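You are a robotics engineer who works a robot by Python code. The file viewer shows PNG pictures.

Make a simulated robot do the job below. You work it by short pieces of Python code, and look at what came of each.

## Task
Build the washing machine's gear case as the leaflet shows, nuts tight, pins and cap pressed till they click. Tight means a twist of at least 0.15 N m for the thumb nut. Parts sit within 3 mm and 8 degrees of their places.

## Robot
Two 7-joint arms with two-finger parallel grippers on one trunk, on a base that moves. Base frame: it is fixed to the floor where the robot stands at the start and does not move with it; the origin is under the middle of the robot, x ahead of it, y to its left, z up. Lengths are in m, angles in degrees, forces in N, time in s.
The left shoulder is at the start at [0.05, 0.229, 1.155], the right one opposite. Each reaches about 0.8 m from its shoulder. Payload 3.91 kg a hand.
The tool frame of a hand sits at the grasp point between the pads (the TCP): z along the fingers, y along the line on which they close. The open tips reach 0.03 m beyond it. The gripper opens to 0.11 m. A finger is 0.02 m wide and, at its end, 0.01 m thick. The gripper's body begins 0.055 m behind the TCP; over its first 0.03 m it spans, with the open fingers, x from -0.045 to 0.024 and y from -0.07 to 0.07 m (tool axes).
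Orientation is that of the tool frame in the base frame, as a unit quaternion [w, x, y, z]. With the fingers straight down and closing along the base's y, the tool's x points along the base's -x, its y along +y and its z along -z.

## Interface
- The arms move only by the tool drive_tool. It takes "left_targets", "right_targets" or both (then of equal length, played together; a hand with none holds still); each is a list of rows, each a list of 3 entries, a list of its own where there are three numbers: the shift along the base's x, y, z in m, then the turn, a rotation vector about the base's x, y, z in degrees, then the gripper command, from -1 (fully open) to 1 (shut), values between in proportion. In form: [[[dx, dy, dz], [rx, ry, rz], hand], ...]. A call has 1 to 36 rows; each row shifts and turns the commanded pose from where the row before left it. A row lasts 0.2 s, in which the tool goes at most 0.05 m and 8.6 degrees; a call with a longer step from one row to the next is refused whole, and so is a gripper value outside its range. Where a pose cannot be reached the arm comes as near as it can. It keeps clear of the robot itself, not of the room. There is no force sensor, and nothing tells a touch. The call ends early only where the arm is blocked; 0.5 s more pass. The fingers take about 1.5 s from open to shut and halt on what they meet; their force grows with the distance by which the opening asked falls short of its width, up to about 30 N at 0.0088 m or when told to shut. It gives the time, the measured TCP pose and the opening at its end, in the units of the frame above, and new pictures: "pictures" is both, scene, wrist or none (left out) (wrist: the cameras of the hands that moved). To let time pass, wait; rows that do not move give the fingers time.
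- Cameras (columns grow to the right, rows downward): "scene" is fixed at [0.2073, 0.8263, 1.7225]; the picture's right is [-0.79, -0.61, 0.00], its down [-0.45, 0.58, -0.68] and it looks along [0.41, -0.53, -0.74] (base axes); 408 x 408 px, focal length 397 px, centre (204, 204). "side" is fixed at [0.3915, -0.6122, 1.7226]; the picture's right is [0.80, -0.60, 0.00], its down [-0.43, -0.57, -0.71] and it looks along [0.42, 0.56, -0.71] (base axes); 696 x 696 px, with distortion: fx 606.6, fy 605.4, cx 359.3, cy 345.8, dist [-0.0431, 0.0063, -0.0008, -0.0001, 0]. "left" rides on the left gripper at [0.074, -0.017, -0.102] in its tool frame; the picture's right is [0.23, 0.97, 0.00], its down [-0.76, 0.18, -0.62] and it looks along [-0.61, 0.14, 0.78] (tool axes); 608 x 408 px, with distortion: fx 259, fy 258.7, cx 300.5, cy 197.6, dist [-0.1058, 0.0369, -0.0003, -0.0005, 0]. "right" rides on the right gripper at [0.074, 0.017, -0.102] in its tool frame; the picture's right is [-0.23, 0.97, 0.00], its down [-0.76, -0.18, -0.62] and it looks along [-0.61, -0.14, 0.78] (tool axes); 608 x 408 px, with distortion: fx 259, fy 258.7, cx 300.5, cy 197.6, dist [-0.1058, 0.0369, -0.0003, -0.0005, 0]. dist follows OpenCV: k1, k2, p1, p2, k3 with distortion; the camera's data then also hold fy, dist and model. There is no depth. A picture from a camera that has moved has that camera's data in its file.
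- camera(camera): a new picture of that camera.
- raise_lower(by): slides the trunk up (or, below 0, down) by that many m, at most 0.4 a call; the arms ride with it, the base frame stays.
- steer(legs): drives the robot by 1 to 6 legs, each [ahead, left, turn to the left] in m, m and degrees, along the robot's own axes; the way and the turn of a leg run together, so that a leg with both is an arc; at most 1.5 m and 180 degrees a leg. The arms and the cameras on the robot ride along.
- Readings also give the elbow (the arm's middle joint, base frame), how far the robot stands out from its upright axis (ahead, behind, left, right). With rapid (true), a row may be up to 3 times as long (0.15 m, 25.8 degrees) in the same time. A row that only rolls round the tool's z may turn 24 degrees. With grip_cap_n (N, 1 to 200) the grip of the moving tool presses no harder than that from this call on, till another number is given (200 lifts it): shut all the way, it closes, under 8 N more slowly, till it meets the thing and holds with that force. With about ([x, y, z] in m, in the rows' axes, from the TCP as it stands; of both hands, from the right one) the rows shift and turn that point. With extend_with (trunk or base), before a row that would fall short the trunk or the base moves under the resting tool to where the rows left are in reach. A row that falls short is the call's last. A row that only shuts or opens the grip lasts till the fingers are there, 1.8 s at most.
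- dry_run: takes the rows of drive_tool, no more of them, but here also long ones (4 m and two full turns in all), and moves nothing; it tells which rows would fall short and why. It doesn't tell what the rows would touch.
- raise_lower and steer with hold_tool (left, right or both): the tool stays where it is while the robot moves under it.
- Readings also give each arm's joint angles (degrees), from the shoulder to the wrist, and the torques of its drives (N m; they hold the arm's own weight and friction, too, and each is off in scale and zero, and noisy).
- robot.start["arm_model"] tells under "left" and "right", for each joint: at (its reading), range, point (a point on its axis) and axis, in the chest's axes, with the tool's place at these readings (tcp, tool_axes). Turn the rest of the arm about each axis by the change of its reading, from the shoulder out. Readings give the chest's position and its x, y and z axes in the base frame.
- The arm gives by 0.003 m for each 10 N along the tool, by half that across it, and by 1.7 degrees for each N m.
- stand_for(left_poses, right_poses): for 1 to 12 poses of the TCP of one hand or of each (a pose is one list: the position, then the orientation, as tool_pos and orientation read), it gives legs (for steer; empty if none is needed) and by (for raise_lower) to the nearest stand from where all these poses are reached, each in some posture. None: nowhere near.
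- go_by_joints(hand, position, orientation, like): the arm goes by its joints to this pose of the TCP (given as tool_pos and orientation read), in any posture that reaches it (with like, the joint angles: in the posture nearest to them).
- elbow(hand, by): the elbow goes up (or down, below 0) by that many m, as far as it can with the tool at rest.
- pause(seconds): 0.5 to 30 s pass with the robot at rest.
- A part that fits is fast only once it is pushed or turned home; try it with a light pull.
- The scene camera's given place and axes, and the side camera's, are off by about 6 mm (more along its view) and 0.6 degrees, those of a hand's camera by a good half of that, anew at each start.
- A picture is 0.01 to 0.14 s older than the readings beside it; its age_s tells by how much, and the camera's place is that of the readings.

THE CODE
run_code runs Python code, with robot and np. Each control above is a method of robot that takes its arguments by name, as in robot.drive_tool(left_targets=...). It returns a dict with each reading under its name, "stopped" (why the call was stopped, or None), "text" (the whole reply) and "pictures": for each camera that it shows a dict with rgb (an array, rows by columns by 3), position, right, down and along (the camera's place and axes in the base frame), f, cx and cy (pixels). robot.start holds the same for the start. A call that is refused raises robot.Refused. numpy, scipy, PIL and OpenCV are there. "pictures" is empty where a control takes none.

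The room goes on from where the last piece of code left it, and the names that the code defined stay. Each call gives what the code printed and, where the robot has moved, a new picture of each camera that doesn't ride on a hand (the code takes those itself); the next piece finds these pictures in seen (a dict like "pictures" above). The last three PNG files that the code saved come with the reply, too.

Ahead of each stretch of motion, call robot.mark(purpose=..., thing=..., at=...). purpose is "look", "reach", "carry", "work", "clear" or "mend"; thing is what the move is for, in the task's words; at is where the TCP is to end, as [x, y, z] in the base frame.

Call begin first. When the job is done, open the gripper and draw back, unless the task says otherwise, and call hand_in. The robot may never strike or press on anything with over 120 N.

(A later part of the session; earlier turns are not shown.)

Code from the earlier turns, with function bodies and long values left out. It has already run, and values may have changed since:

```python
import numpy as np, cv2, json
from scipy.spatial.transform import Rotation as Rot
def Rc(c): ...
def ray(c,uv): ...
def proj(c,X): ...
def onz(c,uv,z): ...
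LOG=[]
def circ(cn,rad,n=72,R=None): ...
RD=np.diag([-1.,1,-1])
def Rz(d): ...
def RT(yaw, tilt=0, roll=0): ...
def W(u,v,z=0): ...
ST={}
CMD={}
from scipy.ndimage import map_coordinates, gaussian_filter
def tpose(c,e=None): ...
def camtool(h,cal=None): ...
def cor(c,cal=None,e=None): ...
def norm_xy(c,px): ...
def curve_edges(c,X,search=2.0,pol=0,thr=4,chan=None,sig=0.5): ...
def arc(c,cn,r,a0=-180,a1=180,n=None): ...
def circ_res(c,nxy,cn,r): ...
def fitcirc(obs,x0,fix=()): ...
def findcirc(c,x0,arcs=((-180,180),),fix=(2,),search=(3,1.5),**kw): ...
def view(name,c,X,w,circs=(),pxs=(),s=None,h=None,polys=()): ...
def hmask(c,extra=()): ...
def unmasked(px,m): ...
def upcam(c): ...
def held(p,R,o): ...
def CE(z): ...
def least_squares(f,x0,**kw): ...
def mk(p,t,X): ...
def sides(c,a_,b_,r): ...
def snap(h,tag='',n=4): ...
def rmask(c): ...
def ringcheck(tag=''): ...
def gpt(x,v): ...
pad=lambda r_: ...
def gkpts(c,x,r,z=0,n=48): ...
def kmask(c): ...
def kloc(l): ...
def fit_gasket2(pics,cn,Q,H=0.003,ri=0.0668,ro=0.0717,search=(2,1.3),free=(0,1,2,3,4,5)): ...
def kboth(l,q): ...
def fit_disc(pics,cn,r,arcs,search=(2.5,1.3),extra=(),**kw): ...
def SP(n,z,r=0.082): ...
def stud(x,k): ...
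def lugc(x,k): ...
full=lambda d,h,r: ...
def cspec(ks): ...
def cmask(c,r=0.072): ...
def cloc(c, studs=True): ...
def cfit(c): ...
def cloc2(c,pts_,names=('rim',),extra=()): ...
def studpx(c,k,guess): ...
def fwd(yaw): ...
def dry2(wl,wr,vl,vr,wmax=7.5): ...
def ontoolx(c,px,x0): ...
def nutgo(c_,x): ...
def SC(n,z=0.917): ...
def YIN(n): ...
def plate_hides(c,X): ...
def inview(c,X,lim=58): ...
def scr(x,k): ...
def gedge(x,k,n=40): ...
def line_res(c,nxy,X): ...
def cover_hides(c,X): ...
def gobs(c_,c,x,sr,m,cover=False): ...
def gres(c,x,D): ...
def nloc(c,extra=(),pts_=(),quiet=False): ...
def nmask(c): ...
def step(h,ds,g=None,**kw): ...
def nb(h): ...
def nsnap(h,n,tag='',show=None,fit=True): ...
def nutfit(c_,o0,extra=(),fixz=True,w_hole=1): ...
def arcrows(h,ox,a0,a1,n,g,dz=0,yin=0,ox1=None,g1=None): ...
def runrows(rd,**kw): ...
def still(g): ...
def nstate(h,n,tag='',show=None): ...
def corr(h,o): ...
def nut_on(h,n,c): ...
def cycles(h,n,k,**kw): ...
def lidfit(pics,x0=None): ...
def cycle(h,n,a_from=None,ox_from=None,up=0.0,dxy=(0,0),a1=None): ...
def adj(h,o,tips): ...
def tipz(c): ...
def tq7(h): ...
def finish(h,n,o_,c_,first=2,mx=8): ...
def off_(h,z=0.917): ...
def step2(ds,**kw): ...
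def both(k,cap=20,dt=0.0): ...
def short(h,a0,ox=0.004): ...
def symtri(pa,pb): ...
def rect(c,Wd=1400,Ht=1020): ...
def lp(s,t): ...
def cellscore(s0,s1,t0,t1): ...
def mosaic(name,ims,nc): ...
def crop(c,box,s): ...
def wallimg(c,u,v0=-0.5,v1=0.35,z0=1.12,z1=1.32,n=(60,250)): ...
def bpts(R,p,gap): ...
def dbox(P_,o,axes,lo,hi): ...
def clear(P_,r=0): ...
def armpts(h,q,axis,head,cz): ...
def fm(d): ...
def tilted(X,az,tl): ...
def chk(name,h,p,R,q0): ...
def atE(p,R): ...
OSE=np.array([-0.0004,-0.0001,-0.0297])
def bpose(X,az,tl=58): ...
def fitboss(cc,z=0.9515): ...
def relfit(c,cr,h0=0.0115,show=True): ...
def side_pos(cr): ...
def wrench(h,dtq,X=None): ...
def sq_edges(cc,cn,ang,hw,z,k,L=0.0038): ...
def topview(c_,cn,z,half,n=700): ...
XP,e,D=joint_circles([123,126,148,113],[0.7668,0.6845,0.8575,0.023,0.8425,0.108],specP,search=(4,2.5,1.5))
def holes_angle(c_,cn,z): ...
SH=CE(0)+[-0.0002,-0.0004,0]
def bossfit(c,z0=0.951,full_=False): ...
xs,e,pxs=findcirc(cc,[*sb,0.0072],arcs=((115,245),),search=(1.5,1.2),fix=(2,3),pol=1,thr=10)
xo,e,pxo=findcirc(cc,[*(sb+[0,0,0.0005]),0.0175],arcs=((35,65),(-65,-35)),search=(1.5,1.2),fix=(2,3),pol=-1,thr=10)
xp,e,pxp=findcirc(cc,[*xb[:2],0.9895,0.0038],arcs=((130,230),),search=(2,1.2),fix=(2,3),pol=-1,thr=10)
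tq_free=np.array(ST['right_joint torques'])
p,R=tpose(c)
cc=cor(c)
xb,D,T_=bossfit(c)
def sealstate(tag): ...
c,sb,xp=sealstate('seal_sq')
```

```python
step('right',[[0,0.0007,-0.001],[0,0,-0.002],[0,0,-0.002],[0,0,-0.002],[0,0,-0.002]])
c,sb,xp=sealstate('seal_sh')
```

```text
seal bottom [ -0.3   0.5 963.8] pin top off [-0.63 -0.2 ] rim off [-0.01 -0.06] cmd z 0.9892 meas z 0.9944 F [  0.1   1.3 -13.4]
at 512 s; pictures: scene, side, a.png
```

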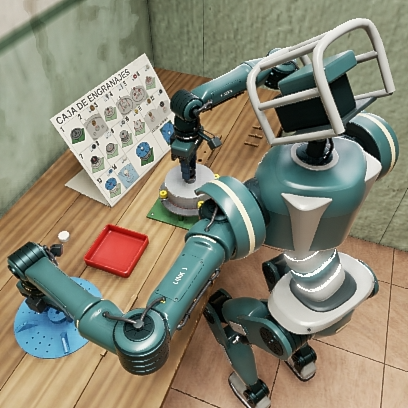

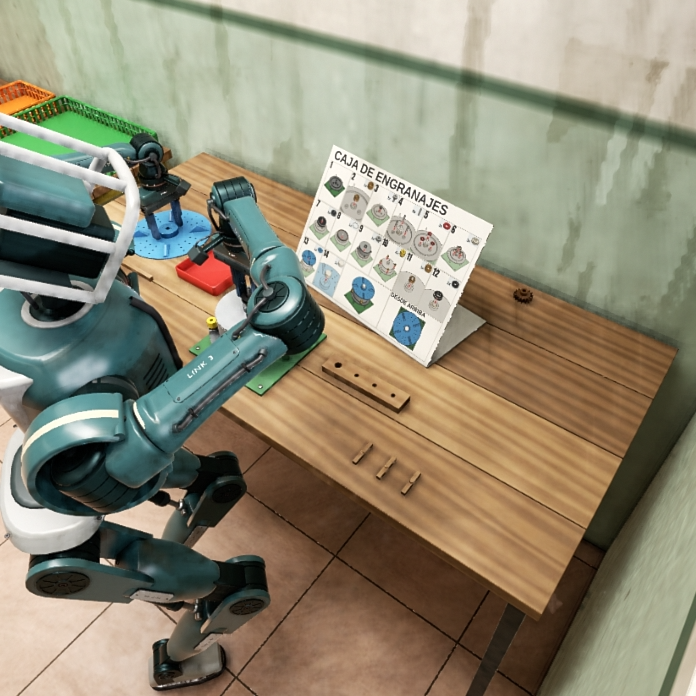

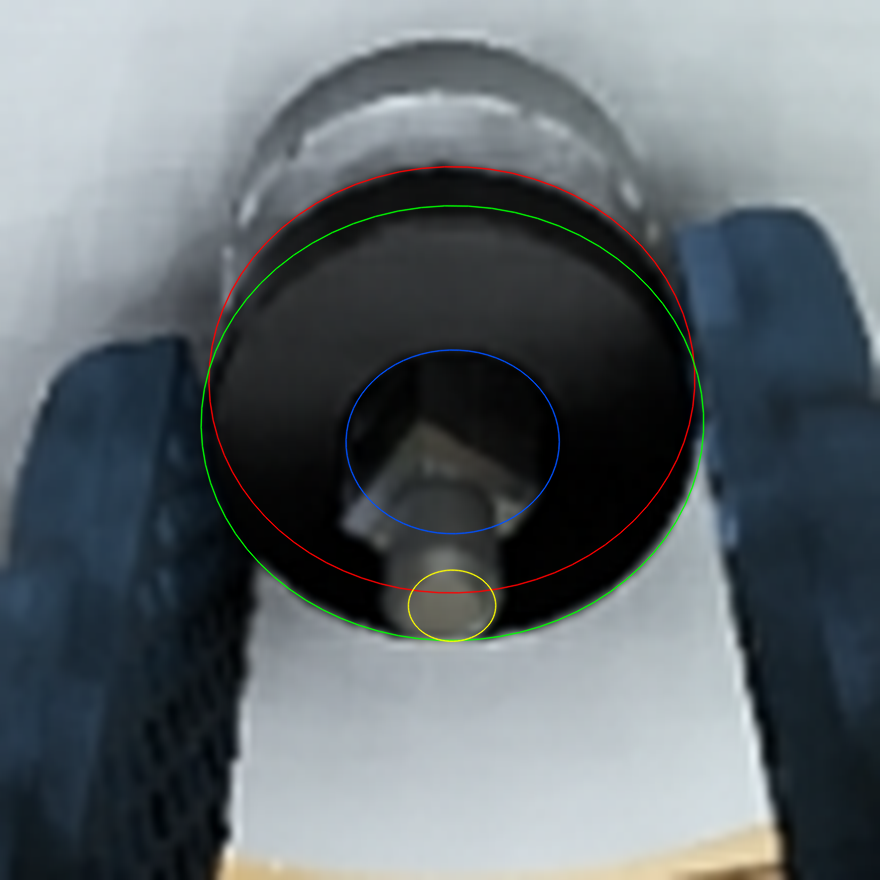

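```python
mk('mend','seal',SH+[0,0,0.9945])
step('right',[[0,0,0.003],[0,0,0.003],[0.0001,-0.0004,0]])
c,sb,xp=sealstate('seal_sh2')
def sealoff(c):
    """the seal's axis against the boss's, from their side edges and near rims in one picture"""
    p,R=tpose(c); cc=cor(c); sb=held(p,R,OSE); x=np.array([*SH[:2],0.9392,0.0170])
    for sr in(2.5,1.3):
        px=curve_edges(cc,arc(cc,x[:3],x[3],-62,62,40),sr,pol=-1,thr=5); x,e=fitcirc([(cc,px)],x,fix=(2,3))
    d=x[:2]-sb[:2]; return x,np.array([d@fwd(16)[:2],d@fwd(106)[:2]])*1000,e
for c_ in LOG[-6:]:
    if c_['cam']=='right' and c_['tag'].startswith('seal'): print(c_['tag'],sealoff(c_)[1:])
```

```text
seal bottom [ -1.2   0.1 964.5] pin top off [-0.37 -0.1 ] rim off [ 0.03 -0.08] cmd z 0.9952 meas z 0.9952 F [-0.4 -0.3  0.9]
seal_over (array([-0.0707,  0.8412]), 0.08516019038221549)
seal_pin (array([ 0.7939, -1.2743]), 0.10914579212910347)
seal_sq (array([0.3488, 1.2893]), 0.15105918119059605)
seal_sh (array([-0.3252, -0.5594]), 0.11706340699448492)
seal_sh2 (array([ 0.7473, -0.3213]), 0.1538187009585688)
at 512 s; pictures: scene, side, a.png
```

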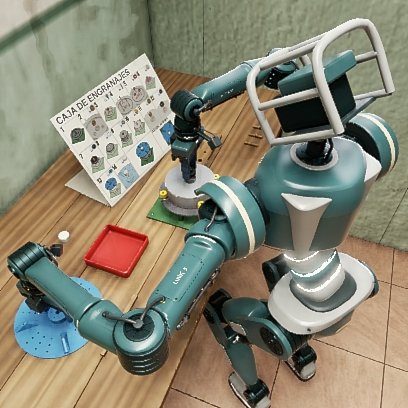

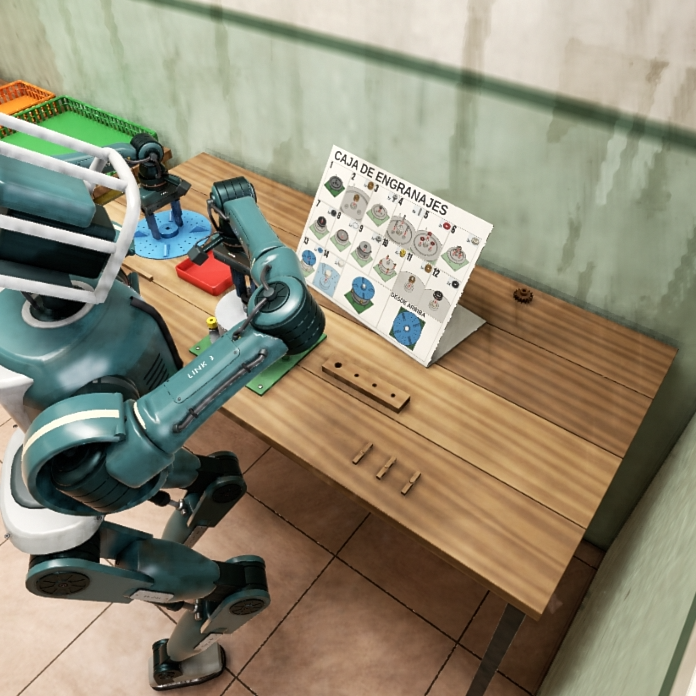

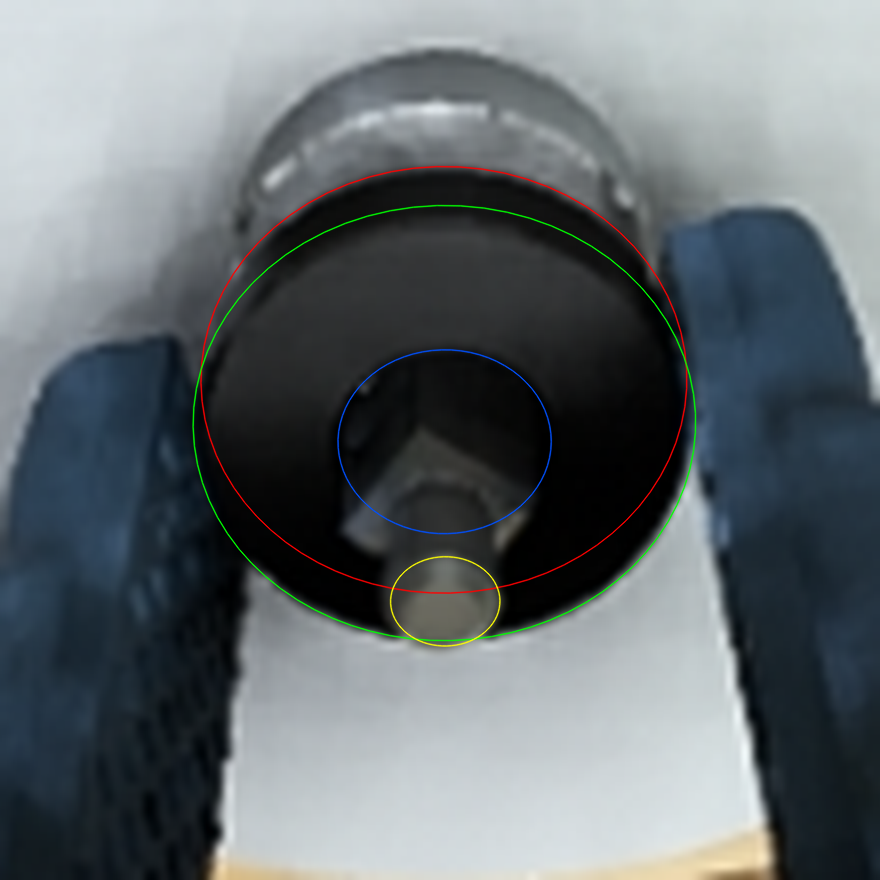

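```python
d_=0.0003*fwd(16)-0.00035*fwd(106)
step('right',[d_+[0,0,-0.0003],[0,0,-0.0007],[0,0,-0.0007],[0,0,-0.0008]])
c,sb,xp=sealstate('seal_sh3'); print(sealoff(c)[1:])
```

```text
seal bottom [ -1.    0.2 964.5] pin top off [-0.14 -0.17] rim off [ 0.03 -0.07] cmd z 0.9927 meas z 0.9947 F [-0.   0.4 -2.9]
(array([ 0.7755, -0.2558]), 0.16701680284185516)
at 513 s; pictures: scene, side, a.png
```

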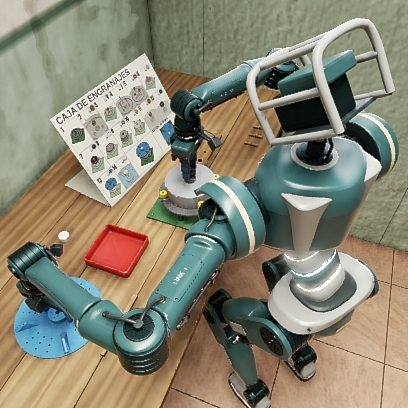

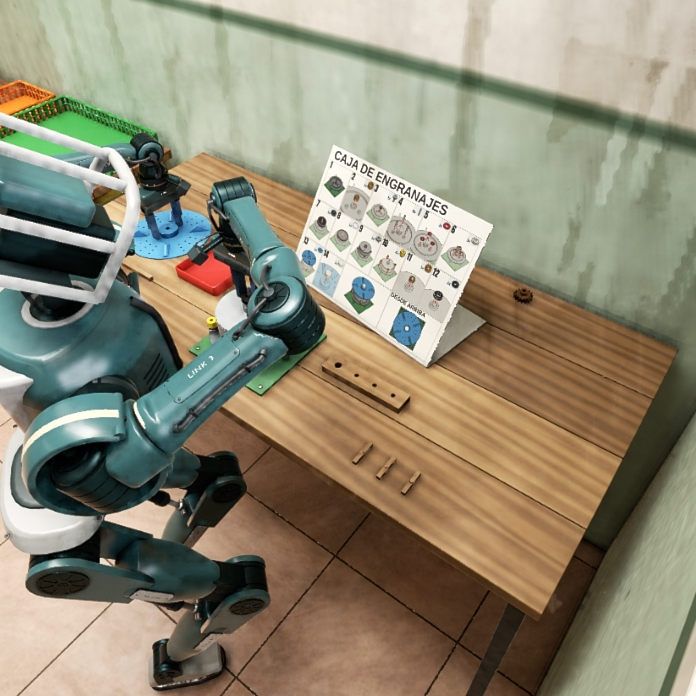

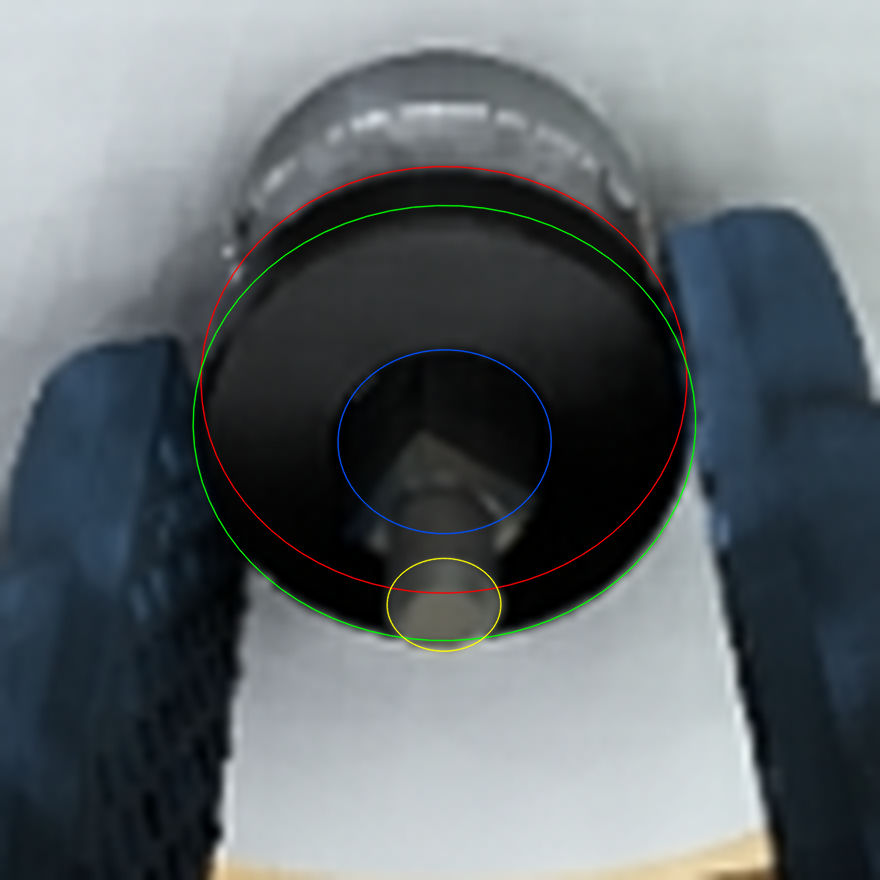

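```python
mk('work','seal',SH+[0,0,0.981])
f_,l_=fwd(16),fwd(106); z0=ST['right_tool_pos'][2]; cur=np.zeros(3)
for a in(-10,-100,-190,-280):
    seg=[]
    for b in((a,) if a==-10 else (a+45,a)):
        nx=0.0015*(np.cos(np.radians(b))*f_+np.sin(np.radians(b))*l_); seg.append(nx-cur); cur=nx
    step('right',seg); F=wrench('right',np.array(ST['right_joint torques'])-tq_free,sb)
    c=snap('right','seal_c'); nloc(c,quiet=True); print(a,ST['right_tool_pos'],F.round(1),sealoff(c)[1].round(2))
    if ST['right_tool_pos'][2]<z0-0.0011: print('in'); break
c,sb,xp=sealstate('seal_sh4')
```

```text
-10 [0.7493, 0.2098, 0.994] [ 2.   0.7 -5. ] [-0.45 -0.38]
-100 [0.7493, 0.2097, 0.9942] [ 0.4 -2.2 -4.3] [-0.22  0.39]
-190 [0.7489, 0.2094, 0.9942] [-2.1 -1.3 -1.3] [0.11 0.54]
-280 [0.7484, 0.2093, 0.9935] [ 0.5  1.1 -6. ] [0.29 0.23]
in
seal bottom [ -0.8  -0.5 963.2] pin top off [0.43 0.25] rim off [ 0.05 -0.09] cmd z 0.9927 meas z 0.9935 F [ 0.5  1.1 -6. ]
at 516 s; pictures: scene, side, a.png
```

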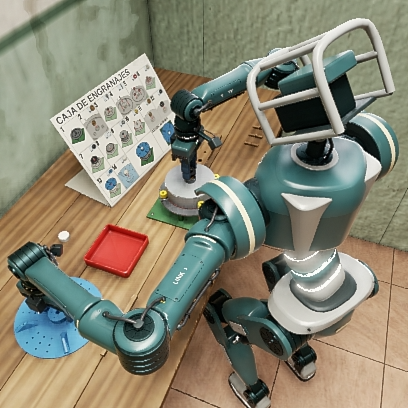

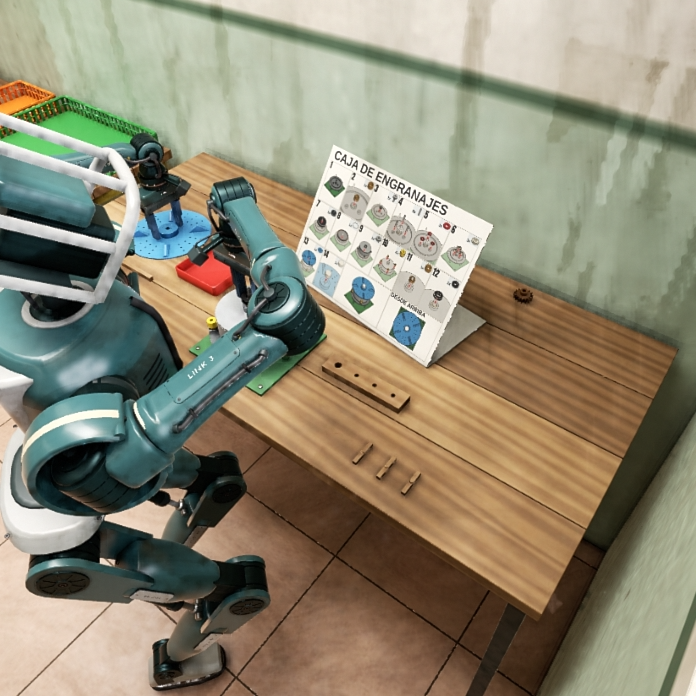

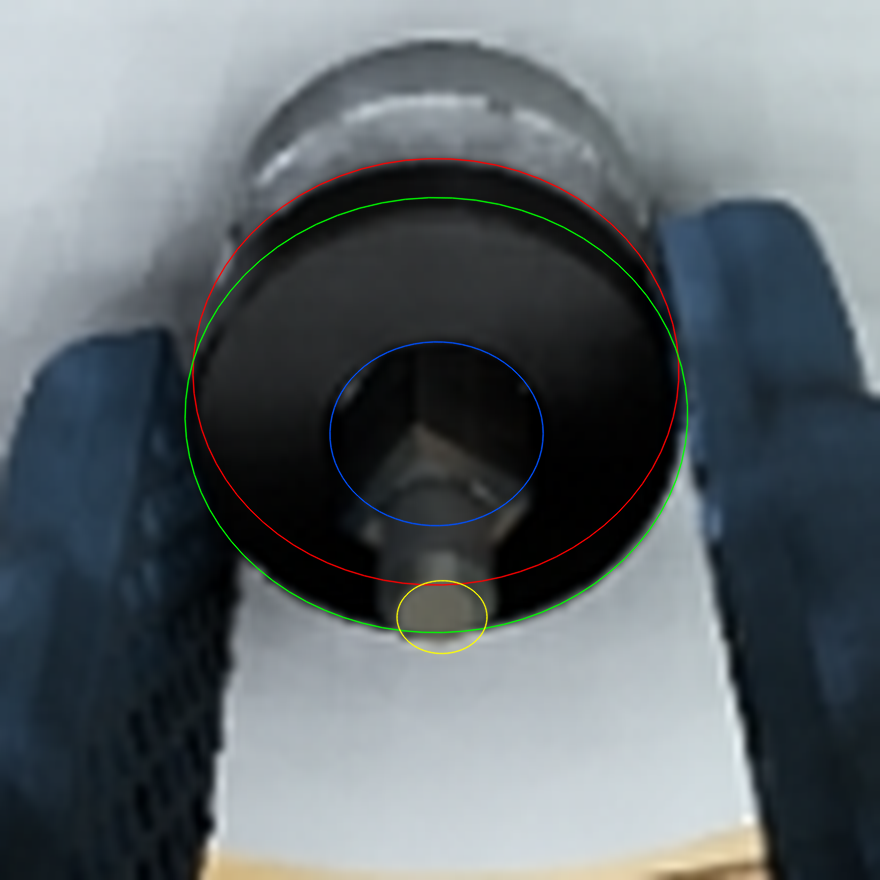

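```python
step('right',[-0.6*cur+[0,0,-0.001],[0,0,-0.001],[0,0,-0.001]])
c,sb,xp=sealstate('seal_sh5'); print(sealoff(c)[1:])
```

```text
seal bottom [ -1.   -0.3 963.5] pin top off [-0.86  0.58] rim off [ 0.3  -0.06] cmd z 0.9897 meas z 0.9931 F [  0.1   1.2 -12.3]
(array([0.5744, 0.1558]), 0.16543793844091786)
at 516 s; pictures: scene, side, a.png
```

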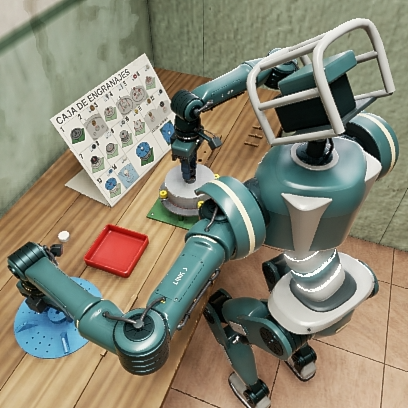

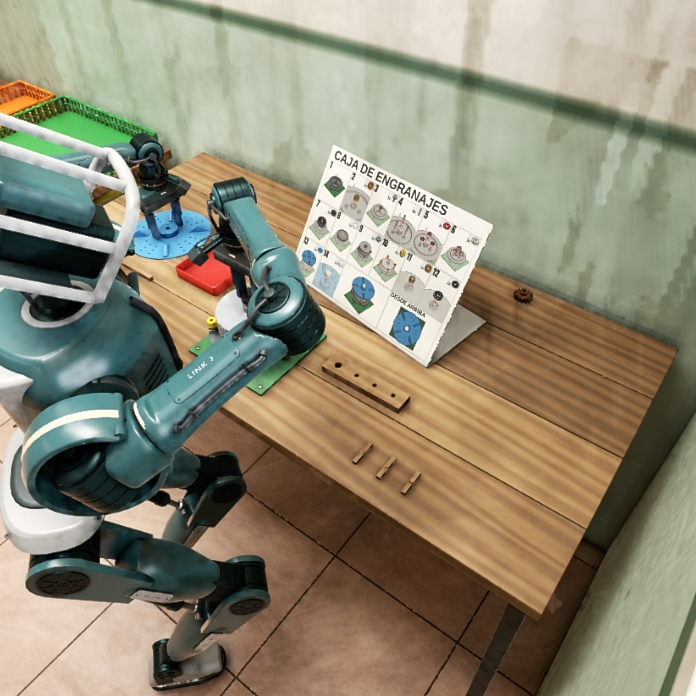

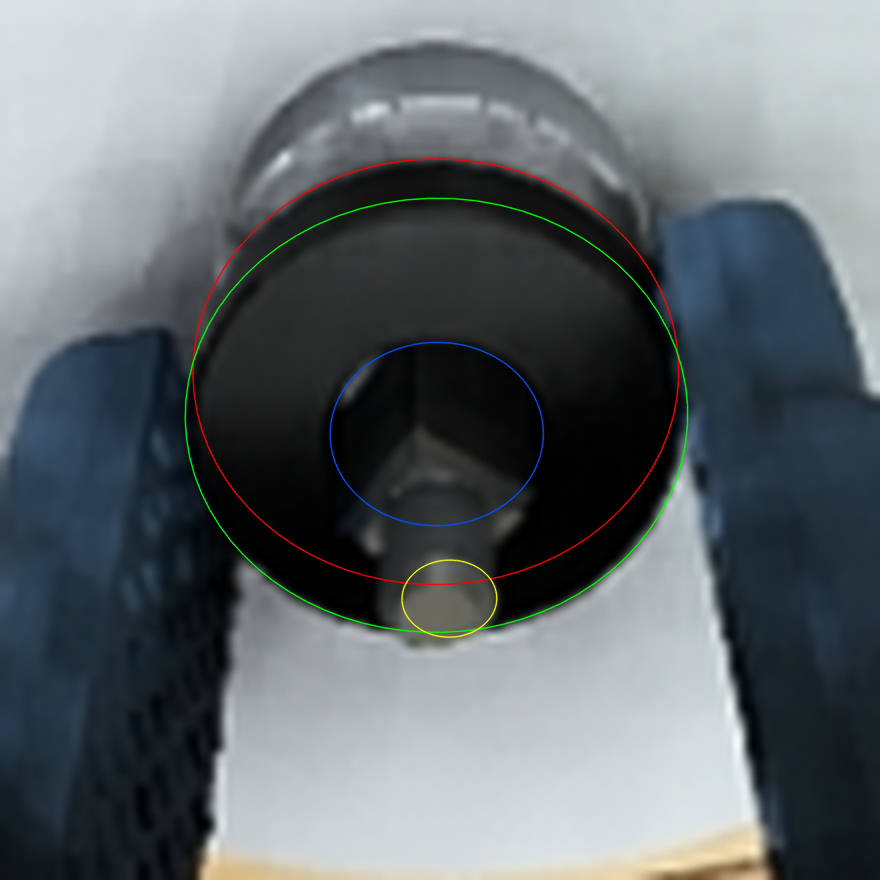

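```python
def gam(c,g=0.5):
    o=dict(c); o['rgb']=255*(np.clip(c['rgb'],0,255)/255)**g; return o
def shaftoff(c,show=True):
    p,R=tpose(c); cc=gam(cor(c)); sb=held(p,R,OSE); l_=np.cross([0,0,1],sb-cc['position']); l_/=np.linalg.norm(l_); out={}; PX=[]
    def lat(px,z):
        o=[]
        for u_ in px:
            o_,v_=ray(cc,u_); t_=((sb[:2]-o_[:2])@v_[:2])/(v_[:2]@v_[:2]); o.append((o_+t_*v_-sb)@l_)
        return np.median(o)*1000
    S_=[curve_edges(cc,X_,2.0,thr=3) for X_ in sides(cc,np.r_[sb[:2],0.984],np.r_[sb[:2],0.9885],0.0036)]; PX+=S_
    a_,b_=[lat(s_,0) for s_ in S_]; out['pin sides']=(round(a_,2),round(b_,2)); 
    xo,e,pxo=findcirc(cc,[*(sb+[0,0,0.0062]),0.0175],arcs=((130,170),(190,235)),search=(2,1.2),fix=(2,3),pol=-1,thr=8); PX.append(pxo)
    xn,e,pxn=findcirc(cc,[*(sb+[0,0,0.0005]),0.0175],arcs=((-62,62),),search=(2,1.2),fix=(2,3),pol=-1,thr=8); PX.append(pxn)
    out['seal far rim (ahead,left)']=(np.array([(xo[:3]-sb)@f_,(xo[:3]-sb)@l_])*1000).round(2); out['near rim']=(np.array([(xn[:3]-sb)@f_,(xn[:3]-sb)@l_])*1000).round(2)
    out['shaft left of seal']=round((a_+b_)/2-(out['seal far rim (ahead,left)'][1]+out['near rim'][1])/2,2)
    if show: view('a.png',cc,sb+[0,0,0.012],42,[],PX,s=11)
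    return out
c=snap('right','seal_avg',12); nloc(c,quiet=True); print(shaftoff(c))
for c_ in LOG[-14:]:
    if c_['cam']=='right' and c_['tag'].startswith('seal_'):
        try: print(c_['i'],c_['tag'],shaftoff(c_,False))
        except Exception as ex: print(c_['tag'],'-')
```

```text
{'pin sides': (np.float64(3.6), np.float64(-3.89)), 'seal far rim (ahead,left)': array([-0.07, -0.11]), 'near rim': array([-0.01,  0.08]), 'shaft left of seal': np.float64(-0.13)}
numpy/_core/fromnumeric.py:3860: RuntimeWarning: Mean of empty slice.
  return _methods._mean(a, axis=axis, dtype=dtype,
numpy/_core/_methods.py:144: RuntimeWarning: invalid value encountered in scalar divide
  ret = ret.dtype.type(ret / rcount)
306 seal_over {'pin sides': (np.float64(nan), np.float64(nan)), 'seal far rim (ahead,left)': array([-0.43, -0.07]), 'near rim': array([ 0.05, -0.04]), 'shaft left of seal': np.float64(nan)}
308 seal_pin {'pin sides': (np.float64(2.49), np.float64(-4.46)), 'seal far rim (ahead,left)': array([-0.42, -0.04]), 'near rim': array([ 0.05, -0.05]), 'shaft left of seal': np.float64(-0.94)}
309 seal_sq {'pin sides': (np.float64(4.35), np.float64(-2.99)), 'seal far rim (ahead,left)': array([-0.42, -0.05]), 'near rim': array([ 0.08, -0.05]), 'shaft left of seal': np.float64(0.73)}
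310 seal_sh {'pin sides': (np.float64(3.05), np.float64(-4.45)), 'seal far rim (ahead,left)': array([-0.36, -0.07]), 'near rim': array([ 0.01, -0.05]), 'shaft left of seal': np.float64(-0.64)}
311 seal_sh2 {'pin sides': (np.float64(3.53), np.float64(-4.06)), 'seal far rim (ahead,left)': array([-0.32, -0.09]), 'near rim': array([0.08, 0.02]), 'shaft left of seal': np.float64(-0.23)}
312 seal_sh3 {'pin sides': (np.float64(3.48), np.float64(-3.88)), 'seal far rim (ahead,left)': array([-0.31, -0.08]), 'near rim': array([0.07, 0.03]), 'shaft left of seal': np.float64(-0.17)}
313 seal_c {'pin sides': (np.float64(3.44), np.float64(-3.87)), 'seal far rim (ahead,left)': array([-0.32, -0.08]), 'near rim': array([ 0.02, -0.02]), 'shaft left of seal': np.float64(-0.17)}
314 seal_c {'pin sides': (np.float64(3.48), np.float64(-3.98)), 'seal far rim (ahead,left)': array([-0.31, -0.05]), 'near rim': array([0.06, 0.06]), 'shaft left of seal': np.float64(-0.26)}
315 seal_c {'pin sides': (np.float64(3.54), np.float64(-3.91)), 'seal far rim (ahead,left)': array([-0.3 , -0.06]), 'near rim': array([ 0.02, -0.06]), 'shaft left of seal': np.float64(-0.13)}
316 seal_c {'pin sides': (np.float64(3.6), np.float64(-3.88)), 'seal far rim (ahead,left)': array([-0.29, -0.1 ]), 'near rim': array([ 0.09, -0.05]), 'shaft left of seal': np.float64(-0.07)}
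317 seal_sh4 {'pin sides': (np.float64(3.61), np.float64(-3.88)), 'seal far rim (ahead,left)': array([-0.29, -0.1 ]), 'near rim': array([ 0.09, -0.05]), 'shaft left of seal': np.float64(-0.06)}
318 seal_sh5 {'pin sides': (np.float64(3.6), np.float64(-3.89)), 'seal far rim (ahead,left)': array([-0.07, -0.11]), 'near rim': array([-0.01,  0.08]), 'shaft left of seal': np.float64(-0.13)}
319 seal_avg {'pin sides': (np.float64(3.6), np.float64(-3.89)), 'seal far rim (ahead,left)': array([-0.07, -0.11]), 'near rim': array([-0.01,  0.08]), 'shaft left of seal': np.float64(-0.13)}
at 516 s; pictures: a.png
```

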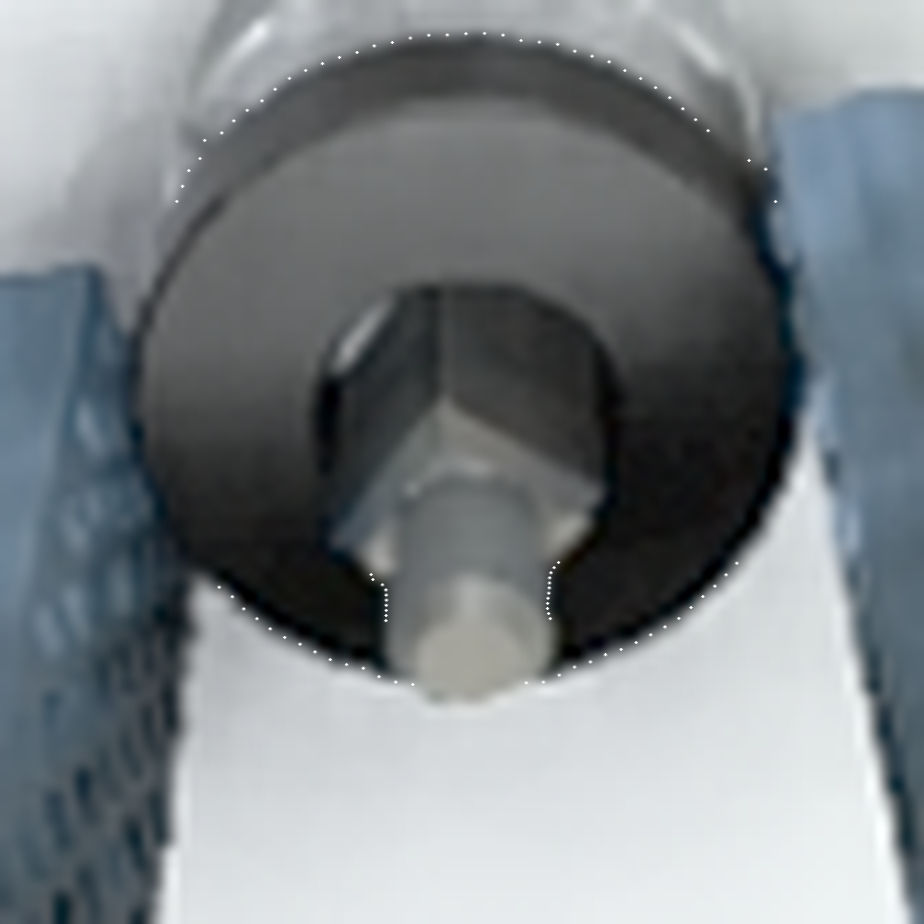

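```python
def sst(tag):
    c=snap('right',tag); nloc(c,quiet=True); F=wrench('right',np.array(ST['right_joint torques'])-tq_free,sb); p,R=tpose(c); cc=gam(cor(c)); s_=held(p,R,OSE)
    px=curve_edges(cc,arc(cc,[s_[0],s_[1],0.991],0.0026,-80,80,14),2,pol=1,thr=4); xp,e=fitcirc([(cc,px)],[s_[0],s_[1],0.991,0.0026],fix=(2,3))
    print(tag,'cmd',(CMD['right'][0]*1000).round(1),'meas z',ST['right_tool_pos'][2],'F',np.array([F@f_,F@l_,F[2]]).round(1),'boss',sealoff(c)[1].round(2),'shaft left',shaftoff(c,True)['shaft left of seal'],'pin row',(proj(cc,xp[:3])[1]).round(2))
step('right',[[0,0,0.002],0.0008*f_+[0,0,0.0012],0.0008*f_,0.0008*f_]); sst('sw1')
```

```text
sw1 cmd [751.6 211.  992.9] meas z 0.9926 F [ 2.6  1.6 -2.1] boss [-1.68  0.19] shaft left -0.25 pin row 183.51
at 517 s; pictures: scene, side, a.png
```

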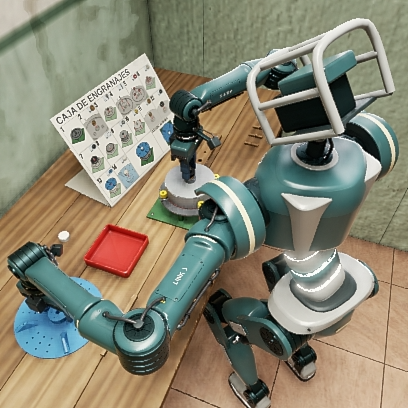

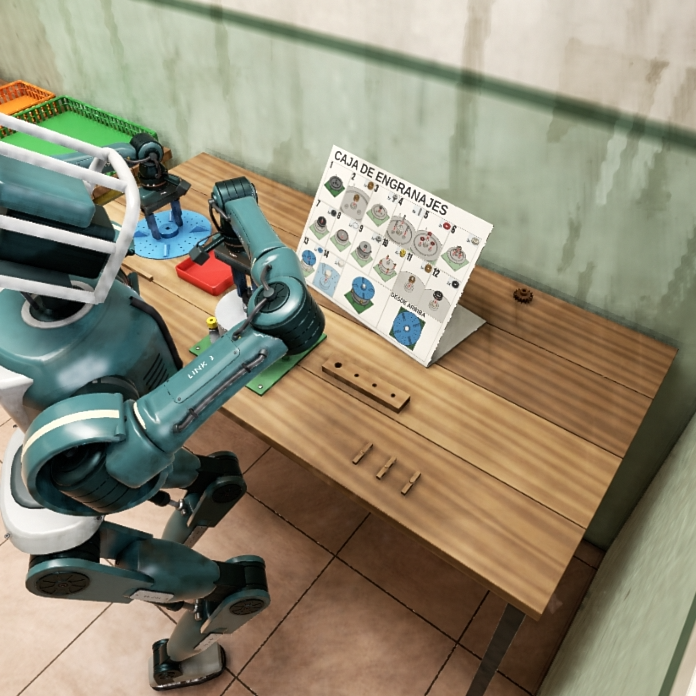

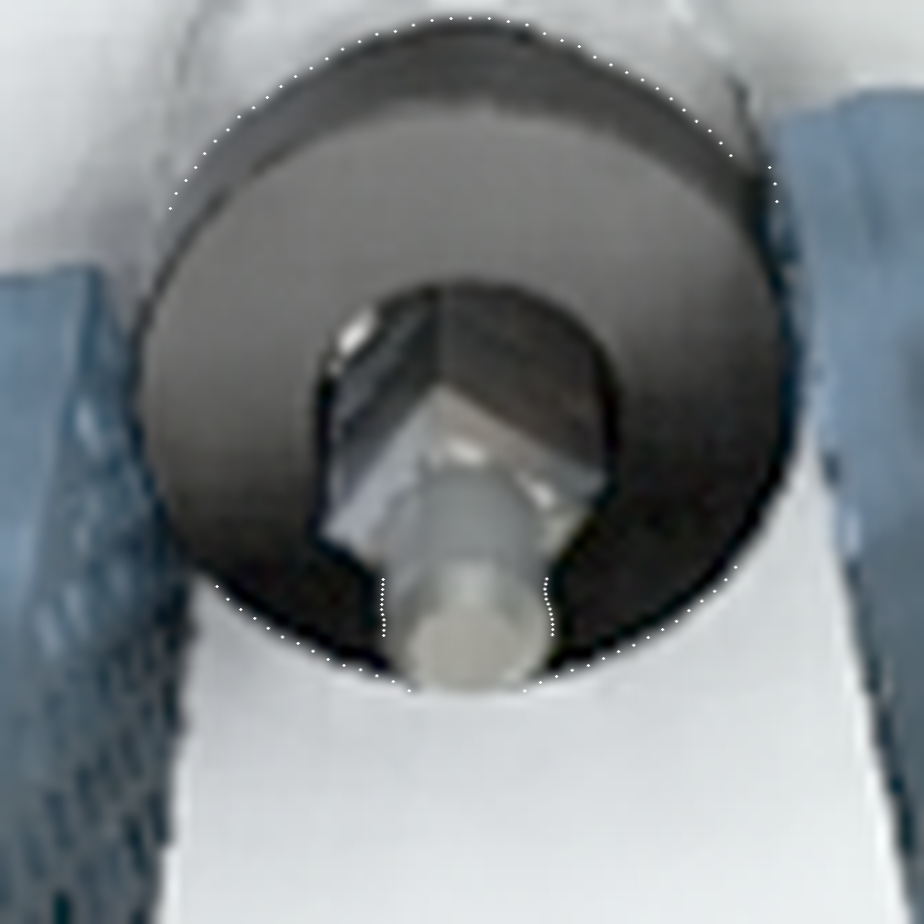

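```python
d_=-0.0006*f_-0.0002*l_
step('right',[[0,0,-0.001],d_+[0,0,-0.001],d_+[0,0,-0.001]]); sst('sw2')
```

```text
sw2 cmd [750.6 210.3 989.9] meas z 0.9897 F [ 1.   0.6 -1.5] boss [-1.38  0.  ] shaft left -0.28 pin row 188.06
at 518 s; pictures: scene, side, a.png
```

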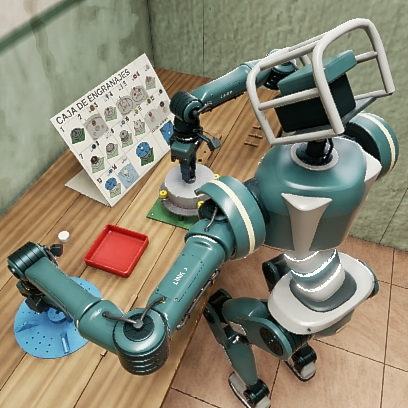

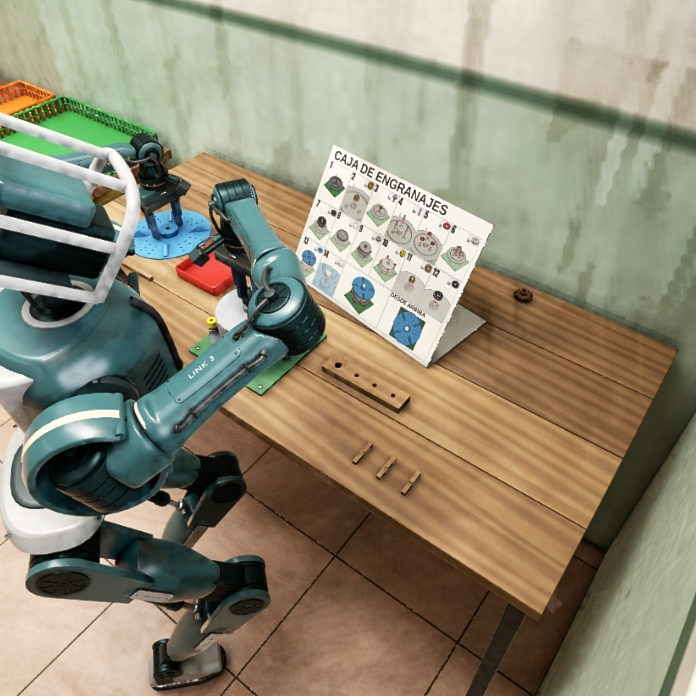

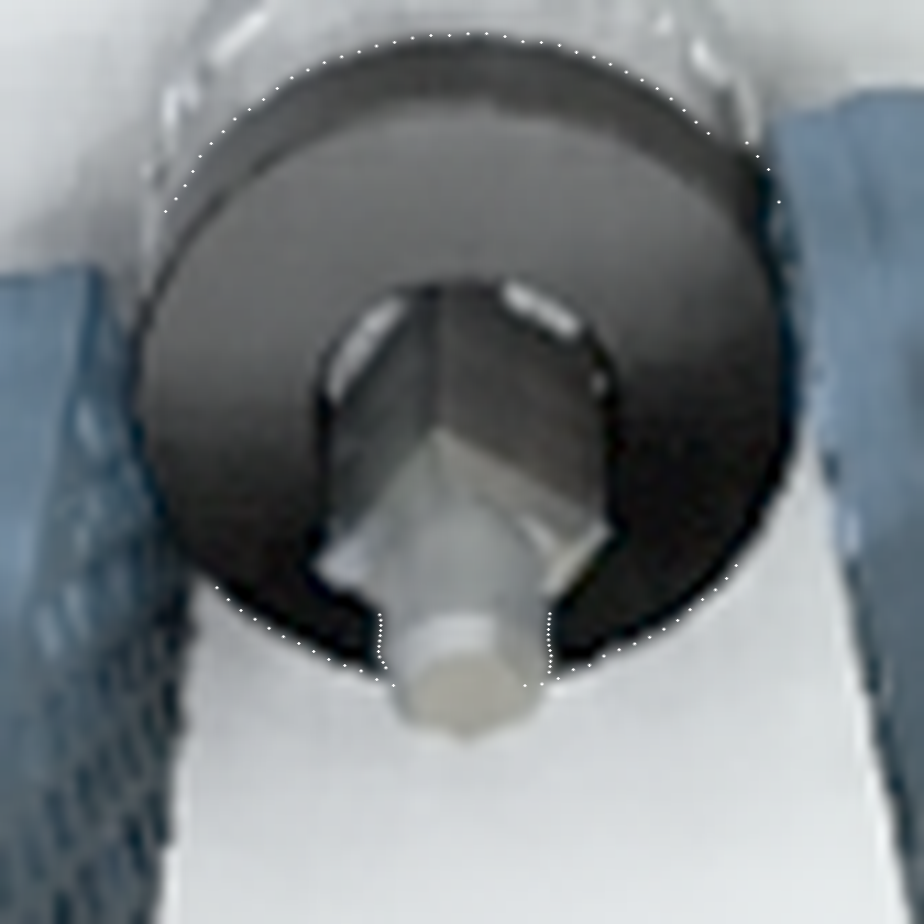

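```python
step('right',[-0.0005*f_+[0,0,-0.003],[0,0,-0.003],[0,0,-0.002],[0,0,-0.0015]])
c=snap('right','seal_down'); nloc(c); p,R=tpose(c); sb=held(p,R,OSE); F=wrench('right',np.array(ST['right_joint torques'])-tq_free,sb); print((sb-CE(0))*1000,CMD['right'][0],ST['right_tool_pos'],F.round(1))
view('a.png',gam(cor(c),0.6),CE(0.962),52,s=9);
```

```text
nloc e [ 0.2  0.4 -0. ] [ 0. -0. -0.] pose-cmd [0.4 0.2 1.1] sig [0.23 0.49 0.98] ['s2:16/0.06', 'e3:6/-0.02']
[  0.696    0.3345 951.8223] [0.7501 0.2101 0.9804] [0.7507, 0.2098, 0.9821] [-1.1 -2.1 -4.4]
at 519 s; pictures: scene, side, a.png
```

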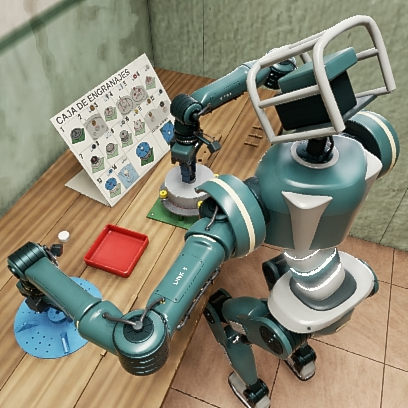

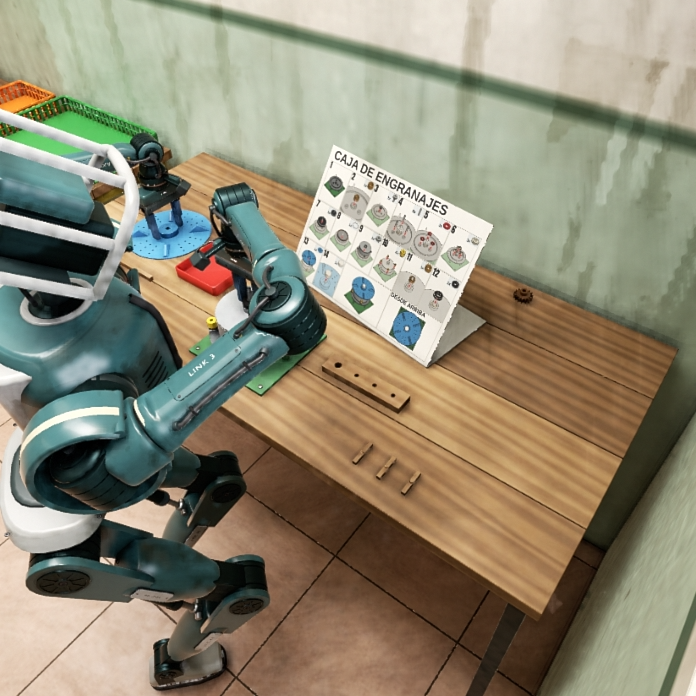

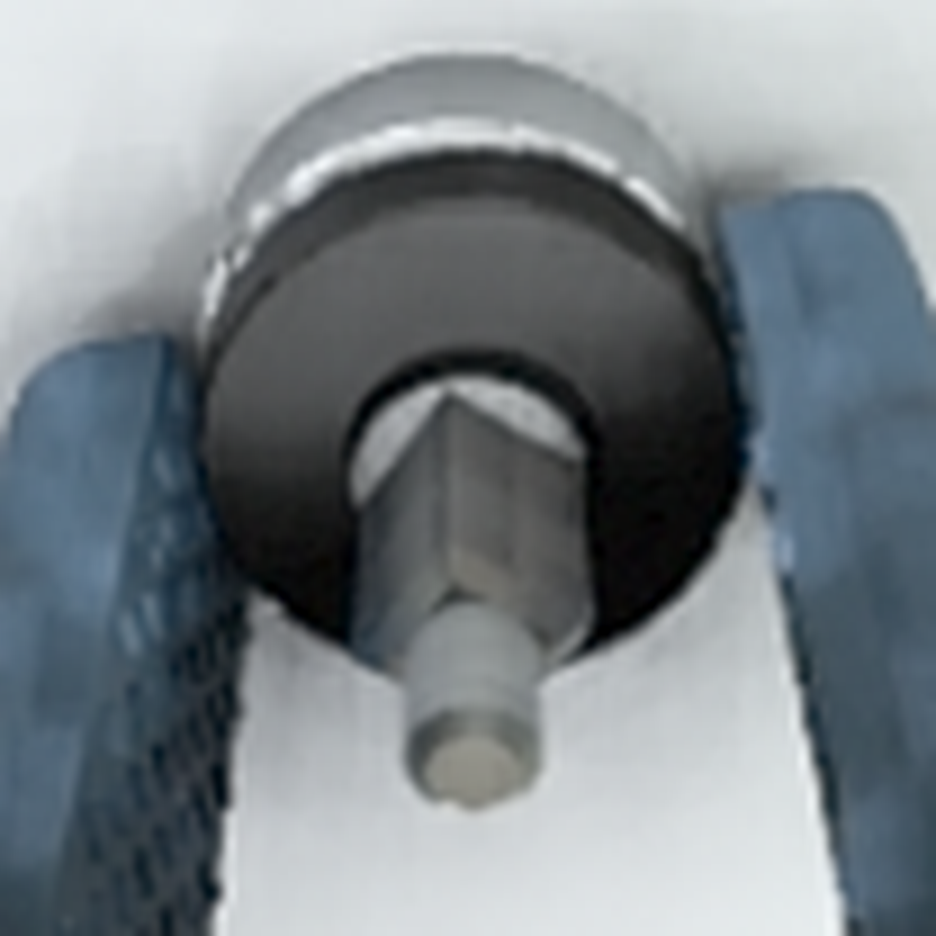

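```python
cc=gam(cor(c),0.6); c_sd=c
def sqfit(cc,x0,z=0.9636):
    x=np.array(x0,float)      # x, y, angle, half side
    ks=[k for k in range(4) if fwd(x[2]+90*k)[:2]@(cc['position']-np.r_[x[:2],z])[:2]>0.02]
    for sr in(2,1.2):
        D=[curve_edges(cc,sq_edges(cc,x,x[2],x[3],z,k,0.0036),sr,thr=5) for k in ks]; P_=[np.array([onz(cc,u_,z) for u_ in d]) for d in D]
        s=least_squares(lambda y:np.concatenate([((q_[:,:2]-y[:2])@fwd(y[2]+90*k)[:2]-x[3])*1000 for q_,k in zip(P_,ks)]),x[:3],x_scale=[0.001,0.001,1],loss='soft_l1',f_scale=0.1); x[:3]=s.x
    return x,D,ks
xq,D,ks=sqfit(cc,[sb[0],sb[1],60,0.0049]); print((xq[:2]-CE(0)[:2])*1000,xq[2],[len(d) for d in D])
view('a.png',cc,CE(0.966),26,[],D,s=16,polys=[sq_edges(cc,xq,xq[2],xq[3],0.9636,k,0.0049) for k in range(4)])
def camat(h,p,R):
    o=dict(LOG[288] if h=='right' else LOG[287]); pc,Rn=camtool(h,None); o['position']=p+R@pc; o['right'],o['down'],o['along']=Rn@R.T; return o
mR=hmask({**LOG[288],'hands':{},'gap':0.045}); res=[]
def vis(k,X_):
    ok=inview(k,X_,57); u_=np.clip(proj(k,X_).astype(int),0,[607,407]); return ok&~mR[u_[:,1],u_[:,0]]
for u in(0.70,0.74,0.78,0.82):
  for v in(-0.17,-0.2,-0.23):
    for z in(1.0,1.04,1.08):
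      for yaw in(-10,16,40,70,100):
        for tl in(0,15,30):
            k=camat('right',W(u,v,z),RT(yaw,tl))
            if vis(k,np.array([CE(0.991),CE(0.96)])).all(): res.append((int(vis(k,circ(CE(1.0),0.105,72)).sum()+vis(k,circ(CE(0.968),0.105,72)).sum()),u,v,z,yaw,tl))
print(sorted(res)[::-1][:12]); print(sorted([r_ for r_ in res if r_[5]==0])[::-1][:8])
```

```text
[0.1272 0.1326] 60.37366967245674 [13, 14]
[(126, 0.78, -0.17, 1.08, 70, 30), (120, 0.78, -0.2, 1.08, 70, 30), (119, 0.78, -0.17, 1.04, 70, 30), (119, 0.7, -0.17, 1.08, 40, 30), (113, 0.7, -0.23, 1.08, 40, 30), (111, 0.82, -0.23, 1.08, 70, 30), (109, 0.82, -0.2, 1.08, 70, 30), (107, 0.78, -0.17, 1.08, 70, 15), (105, 0.7, -0.17, 1.04, 40, 30), (103, 0.78, -0.2, 1.04, 70, 30), (102, 0.74, -0.23, 1.08, 40, 30), (102, 0.7, -0.2, 1.08, 40, 30)]
[(73, 0.82, -0.17, 1.08, 70, 0), (69, 0.78, -0.17, 1.08, 16, 0), (69, 0.74, -0.17, 1.08, 40, 0), (68, 0.7, -0.17, 1.08, -10, 0), (65, 0.78, -0.2, 1.08, 16, 0), (64, 0.74, -0.2, 1.08, 16, 0), (63, 0.82, -0.2, 1.08, 40, 0), (62, 0.74, -0.2, 1.08, 40, 0)]
at 519 s; pictures: a.png
```

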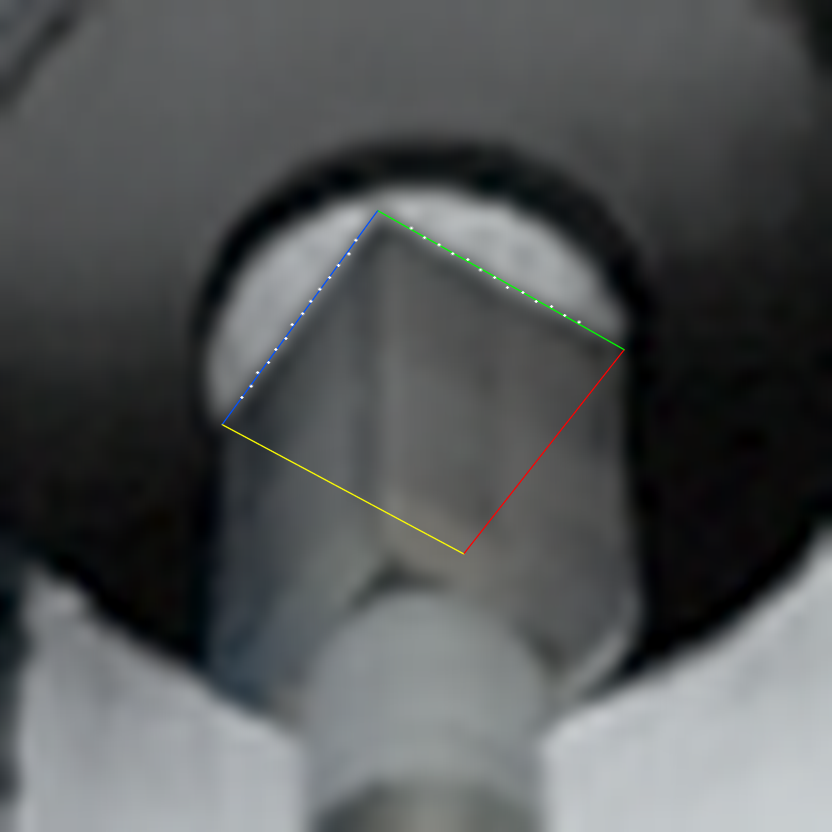

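```python
def pulsfit(c,x0=None,show='a.png'):
    """pulsator in the z-up tool frame: centre x, y, disc top z, tilts; then its turn from the rows of holes"""
    k=upcam(c); m=hmask(c); x=np.array([0,0,-0.035,0,0] if x0 is None else x0,float)
    def pts3(x,P_): return np.r_[x[:3]]+P_@Rot.from_rotvec([x[3],x[4],0]).as_matrix().T
    def back(x,px,dz):
        Q=Rot.from_rotvec([x[3],x[4],0]).as_matrix(); o_=(k['position']-x[:3])@Q; n=norm_xy(k,px); v_=np.c_[n,np.ones(len(n))]@Rc(k)@Q; return o_+v_*((dz-o_[2])/v_[:,2])[:,None]
    ang=x0[5] if x0 is not None and len(x0)>5 else 0.0; x=x[:5]
    im=gaussian_filter(c['rgb'][...,2].astype(float),0.7)
    for sr in(4,2,1.5):
        HP=np.array([[r_*np.cos(np.radians(ang+90*j+a)),r_*np.sin(np.radians(ang+90*j+a)),0] for j in range(4) for a in(-18,0,18) for r_ in(0.06,0.075,0.09)]); X_=pts3(x,HP); ok=inview(k,X_,58); obs=[]
        for hp,u_,o_ in zip(HP,proj(k,X_),ok):
            i,j=int(u_[1]),int(u_[0]); w=int(sr+5)
            if not o_ or i<w or m[i-3:i+4,j-3:j+4].any(): continue
            P_=im[i-w:i+w+1,j-w:j+w+1]; d=np.clip(np.percentile(P_,70)-P_,0,None); d=np.clip(d-0.4*d.max(),0,None)
            if d.max()<8: continue
            yy,xx=np.mgrid[i-w:i+w+1,j-w:j+w+1]; q_=np.array([(d*xx).sum(),(d*yy).sum()])/d.sum()+0.5
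            if np.linalg.norm(q_-u_)<sr+1: obs.append((hp,q_))
        HPo=np.array([o[0] for o in obs])@Rz(-ang).T; U_=np.array([o[1] for o in obs])
        s=least_squares(lambda y:(proj(k,pts3(y,HPo@Rz(y[5]).T))-U_).ravel(),np.r_[x,ang],x_scale=[.001,.001,.001,.01,.01,1],loss='soft_l1',f_scale=0.3); x,ang=s.x[:5],s.x[5]
    rim=unmasked(curve_edges(k,pts3(x,circ([0,0,0],0.105,160)),2,pol=1,thr=10,chan=(-0.5,0.3,1.2)),m); rr_=np.hypot(*back(x,rim,0)[:,:2].T) if len(rim) else np.array([np.nan])
    print('pulsator in tool',(x[:3]*1000).round(2),'tilt',np.degrees(x[3:5]).round(2),'turn',round(ang,2),'holes',len(obs),'res',np.median(abs(s.fun)).round(2),'rim r',(np.percentile(rr_,[10,50,90])*1000).round(1))
    if show:
        sq=pts3(x,np.array([[a*0.0052,b*0.0052,0.0136] for a,b in((1,1),(1,-1),(-1,-1),(-1,1),(1,1))])@Rz(ang).T)
        view(show,k,x[:3],200,[],[U_,rim],s=3,h=150,polys=[sq,pts3(x,circ([0,0,0.0136],0.0235,60))])
    return np.r_[x,ang]
cl_=snap('left','puls_at2'); p,R=tpose(cl_); o=RD@R.T@(np.r_[XP[:2],XP[4]]-p); print(o)
XH=pulsfit(cl_,[*o,0,0,0.0]); print('disc top z',held(p,R,XH[:3]),'tips',p[2]-0.0297)
```

```text
[ 0.0005 -0.001  -0.0351]
pulsator in tool [  0.05  -1.13 -35.96] tilt [ 0.06 -0.32] turn 0.41 holes 20 res 0.06 rim r [104.3 104.5 104.7]
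disc top z [0.767  0.6839 0.8433] tips 0.8495500373138714
at 519 s; pictures: a.png
```

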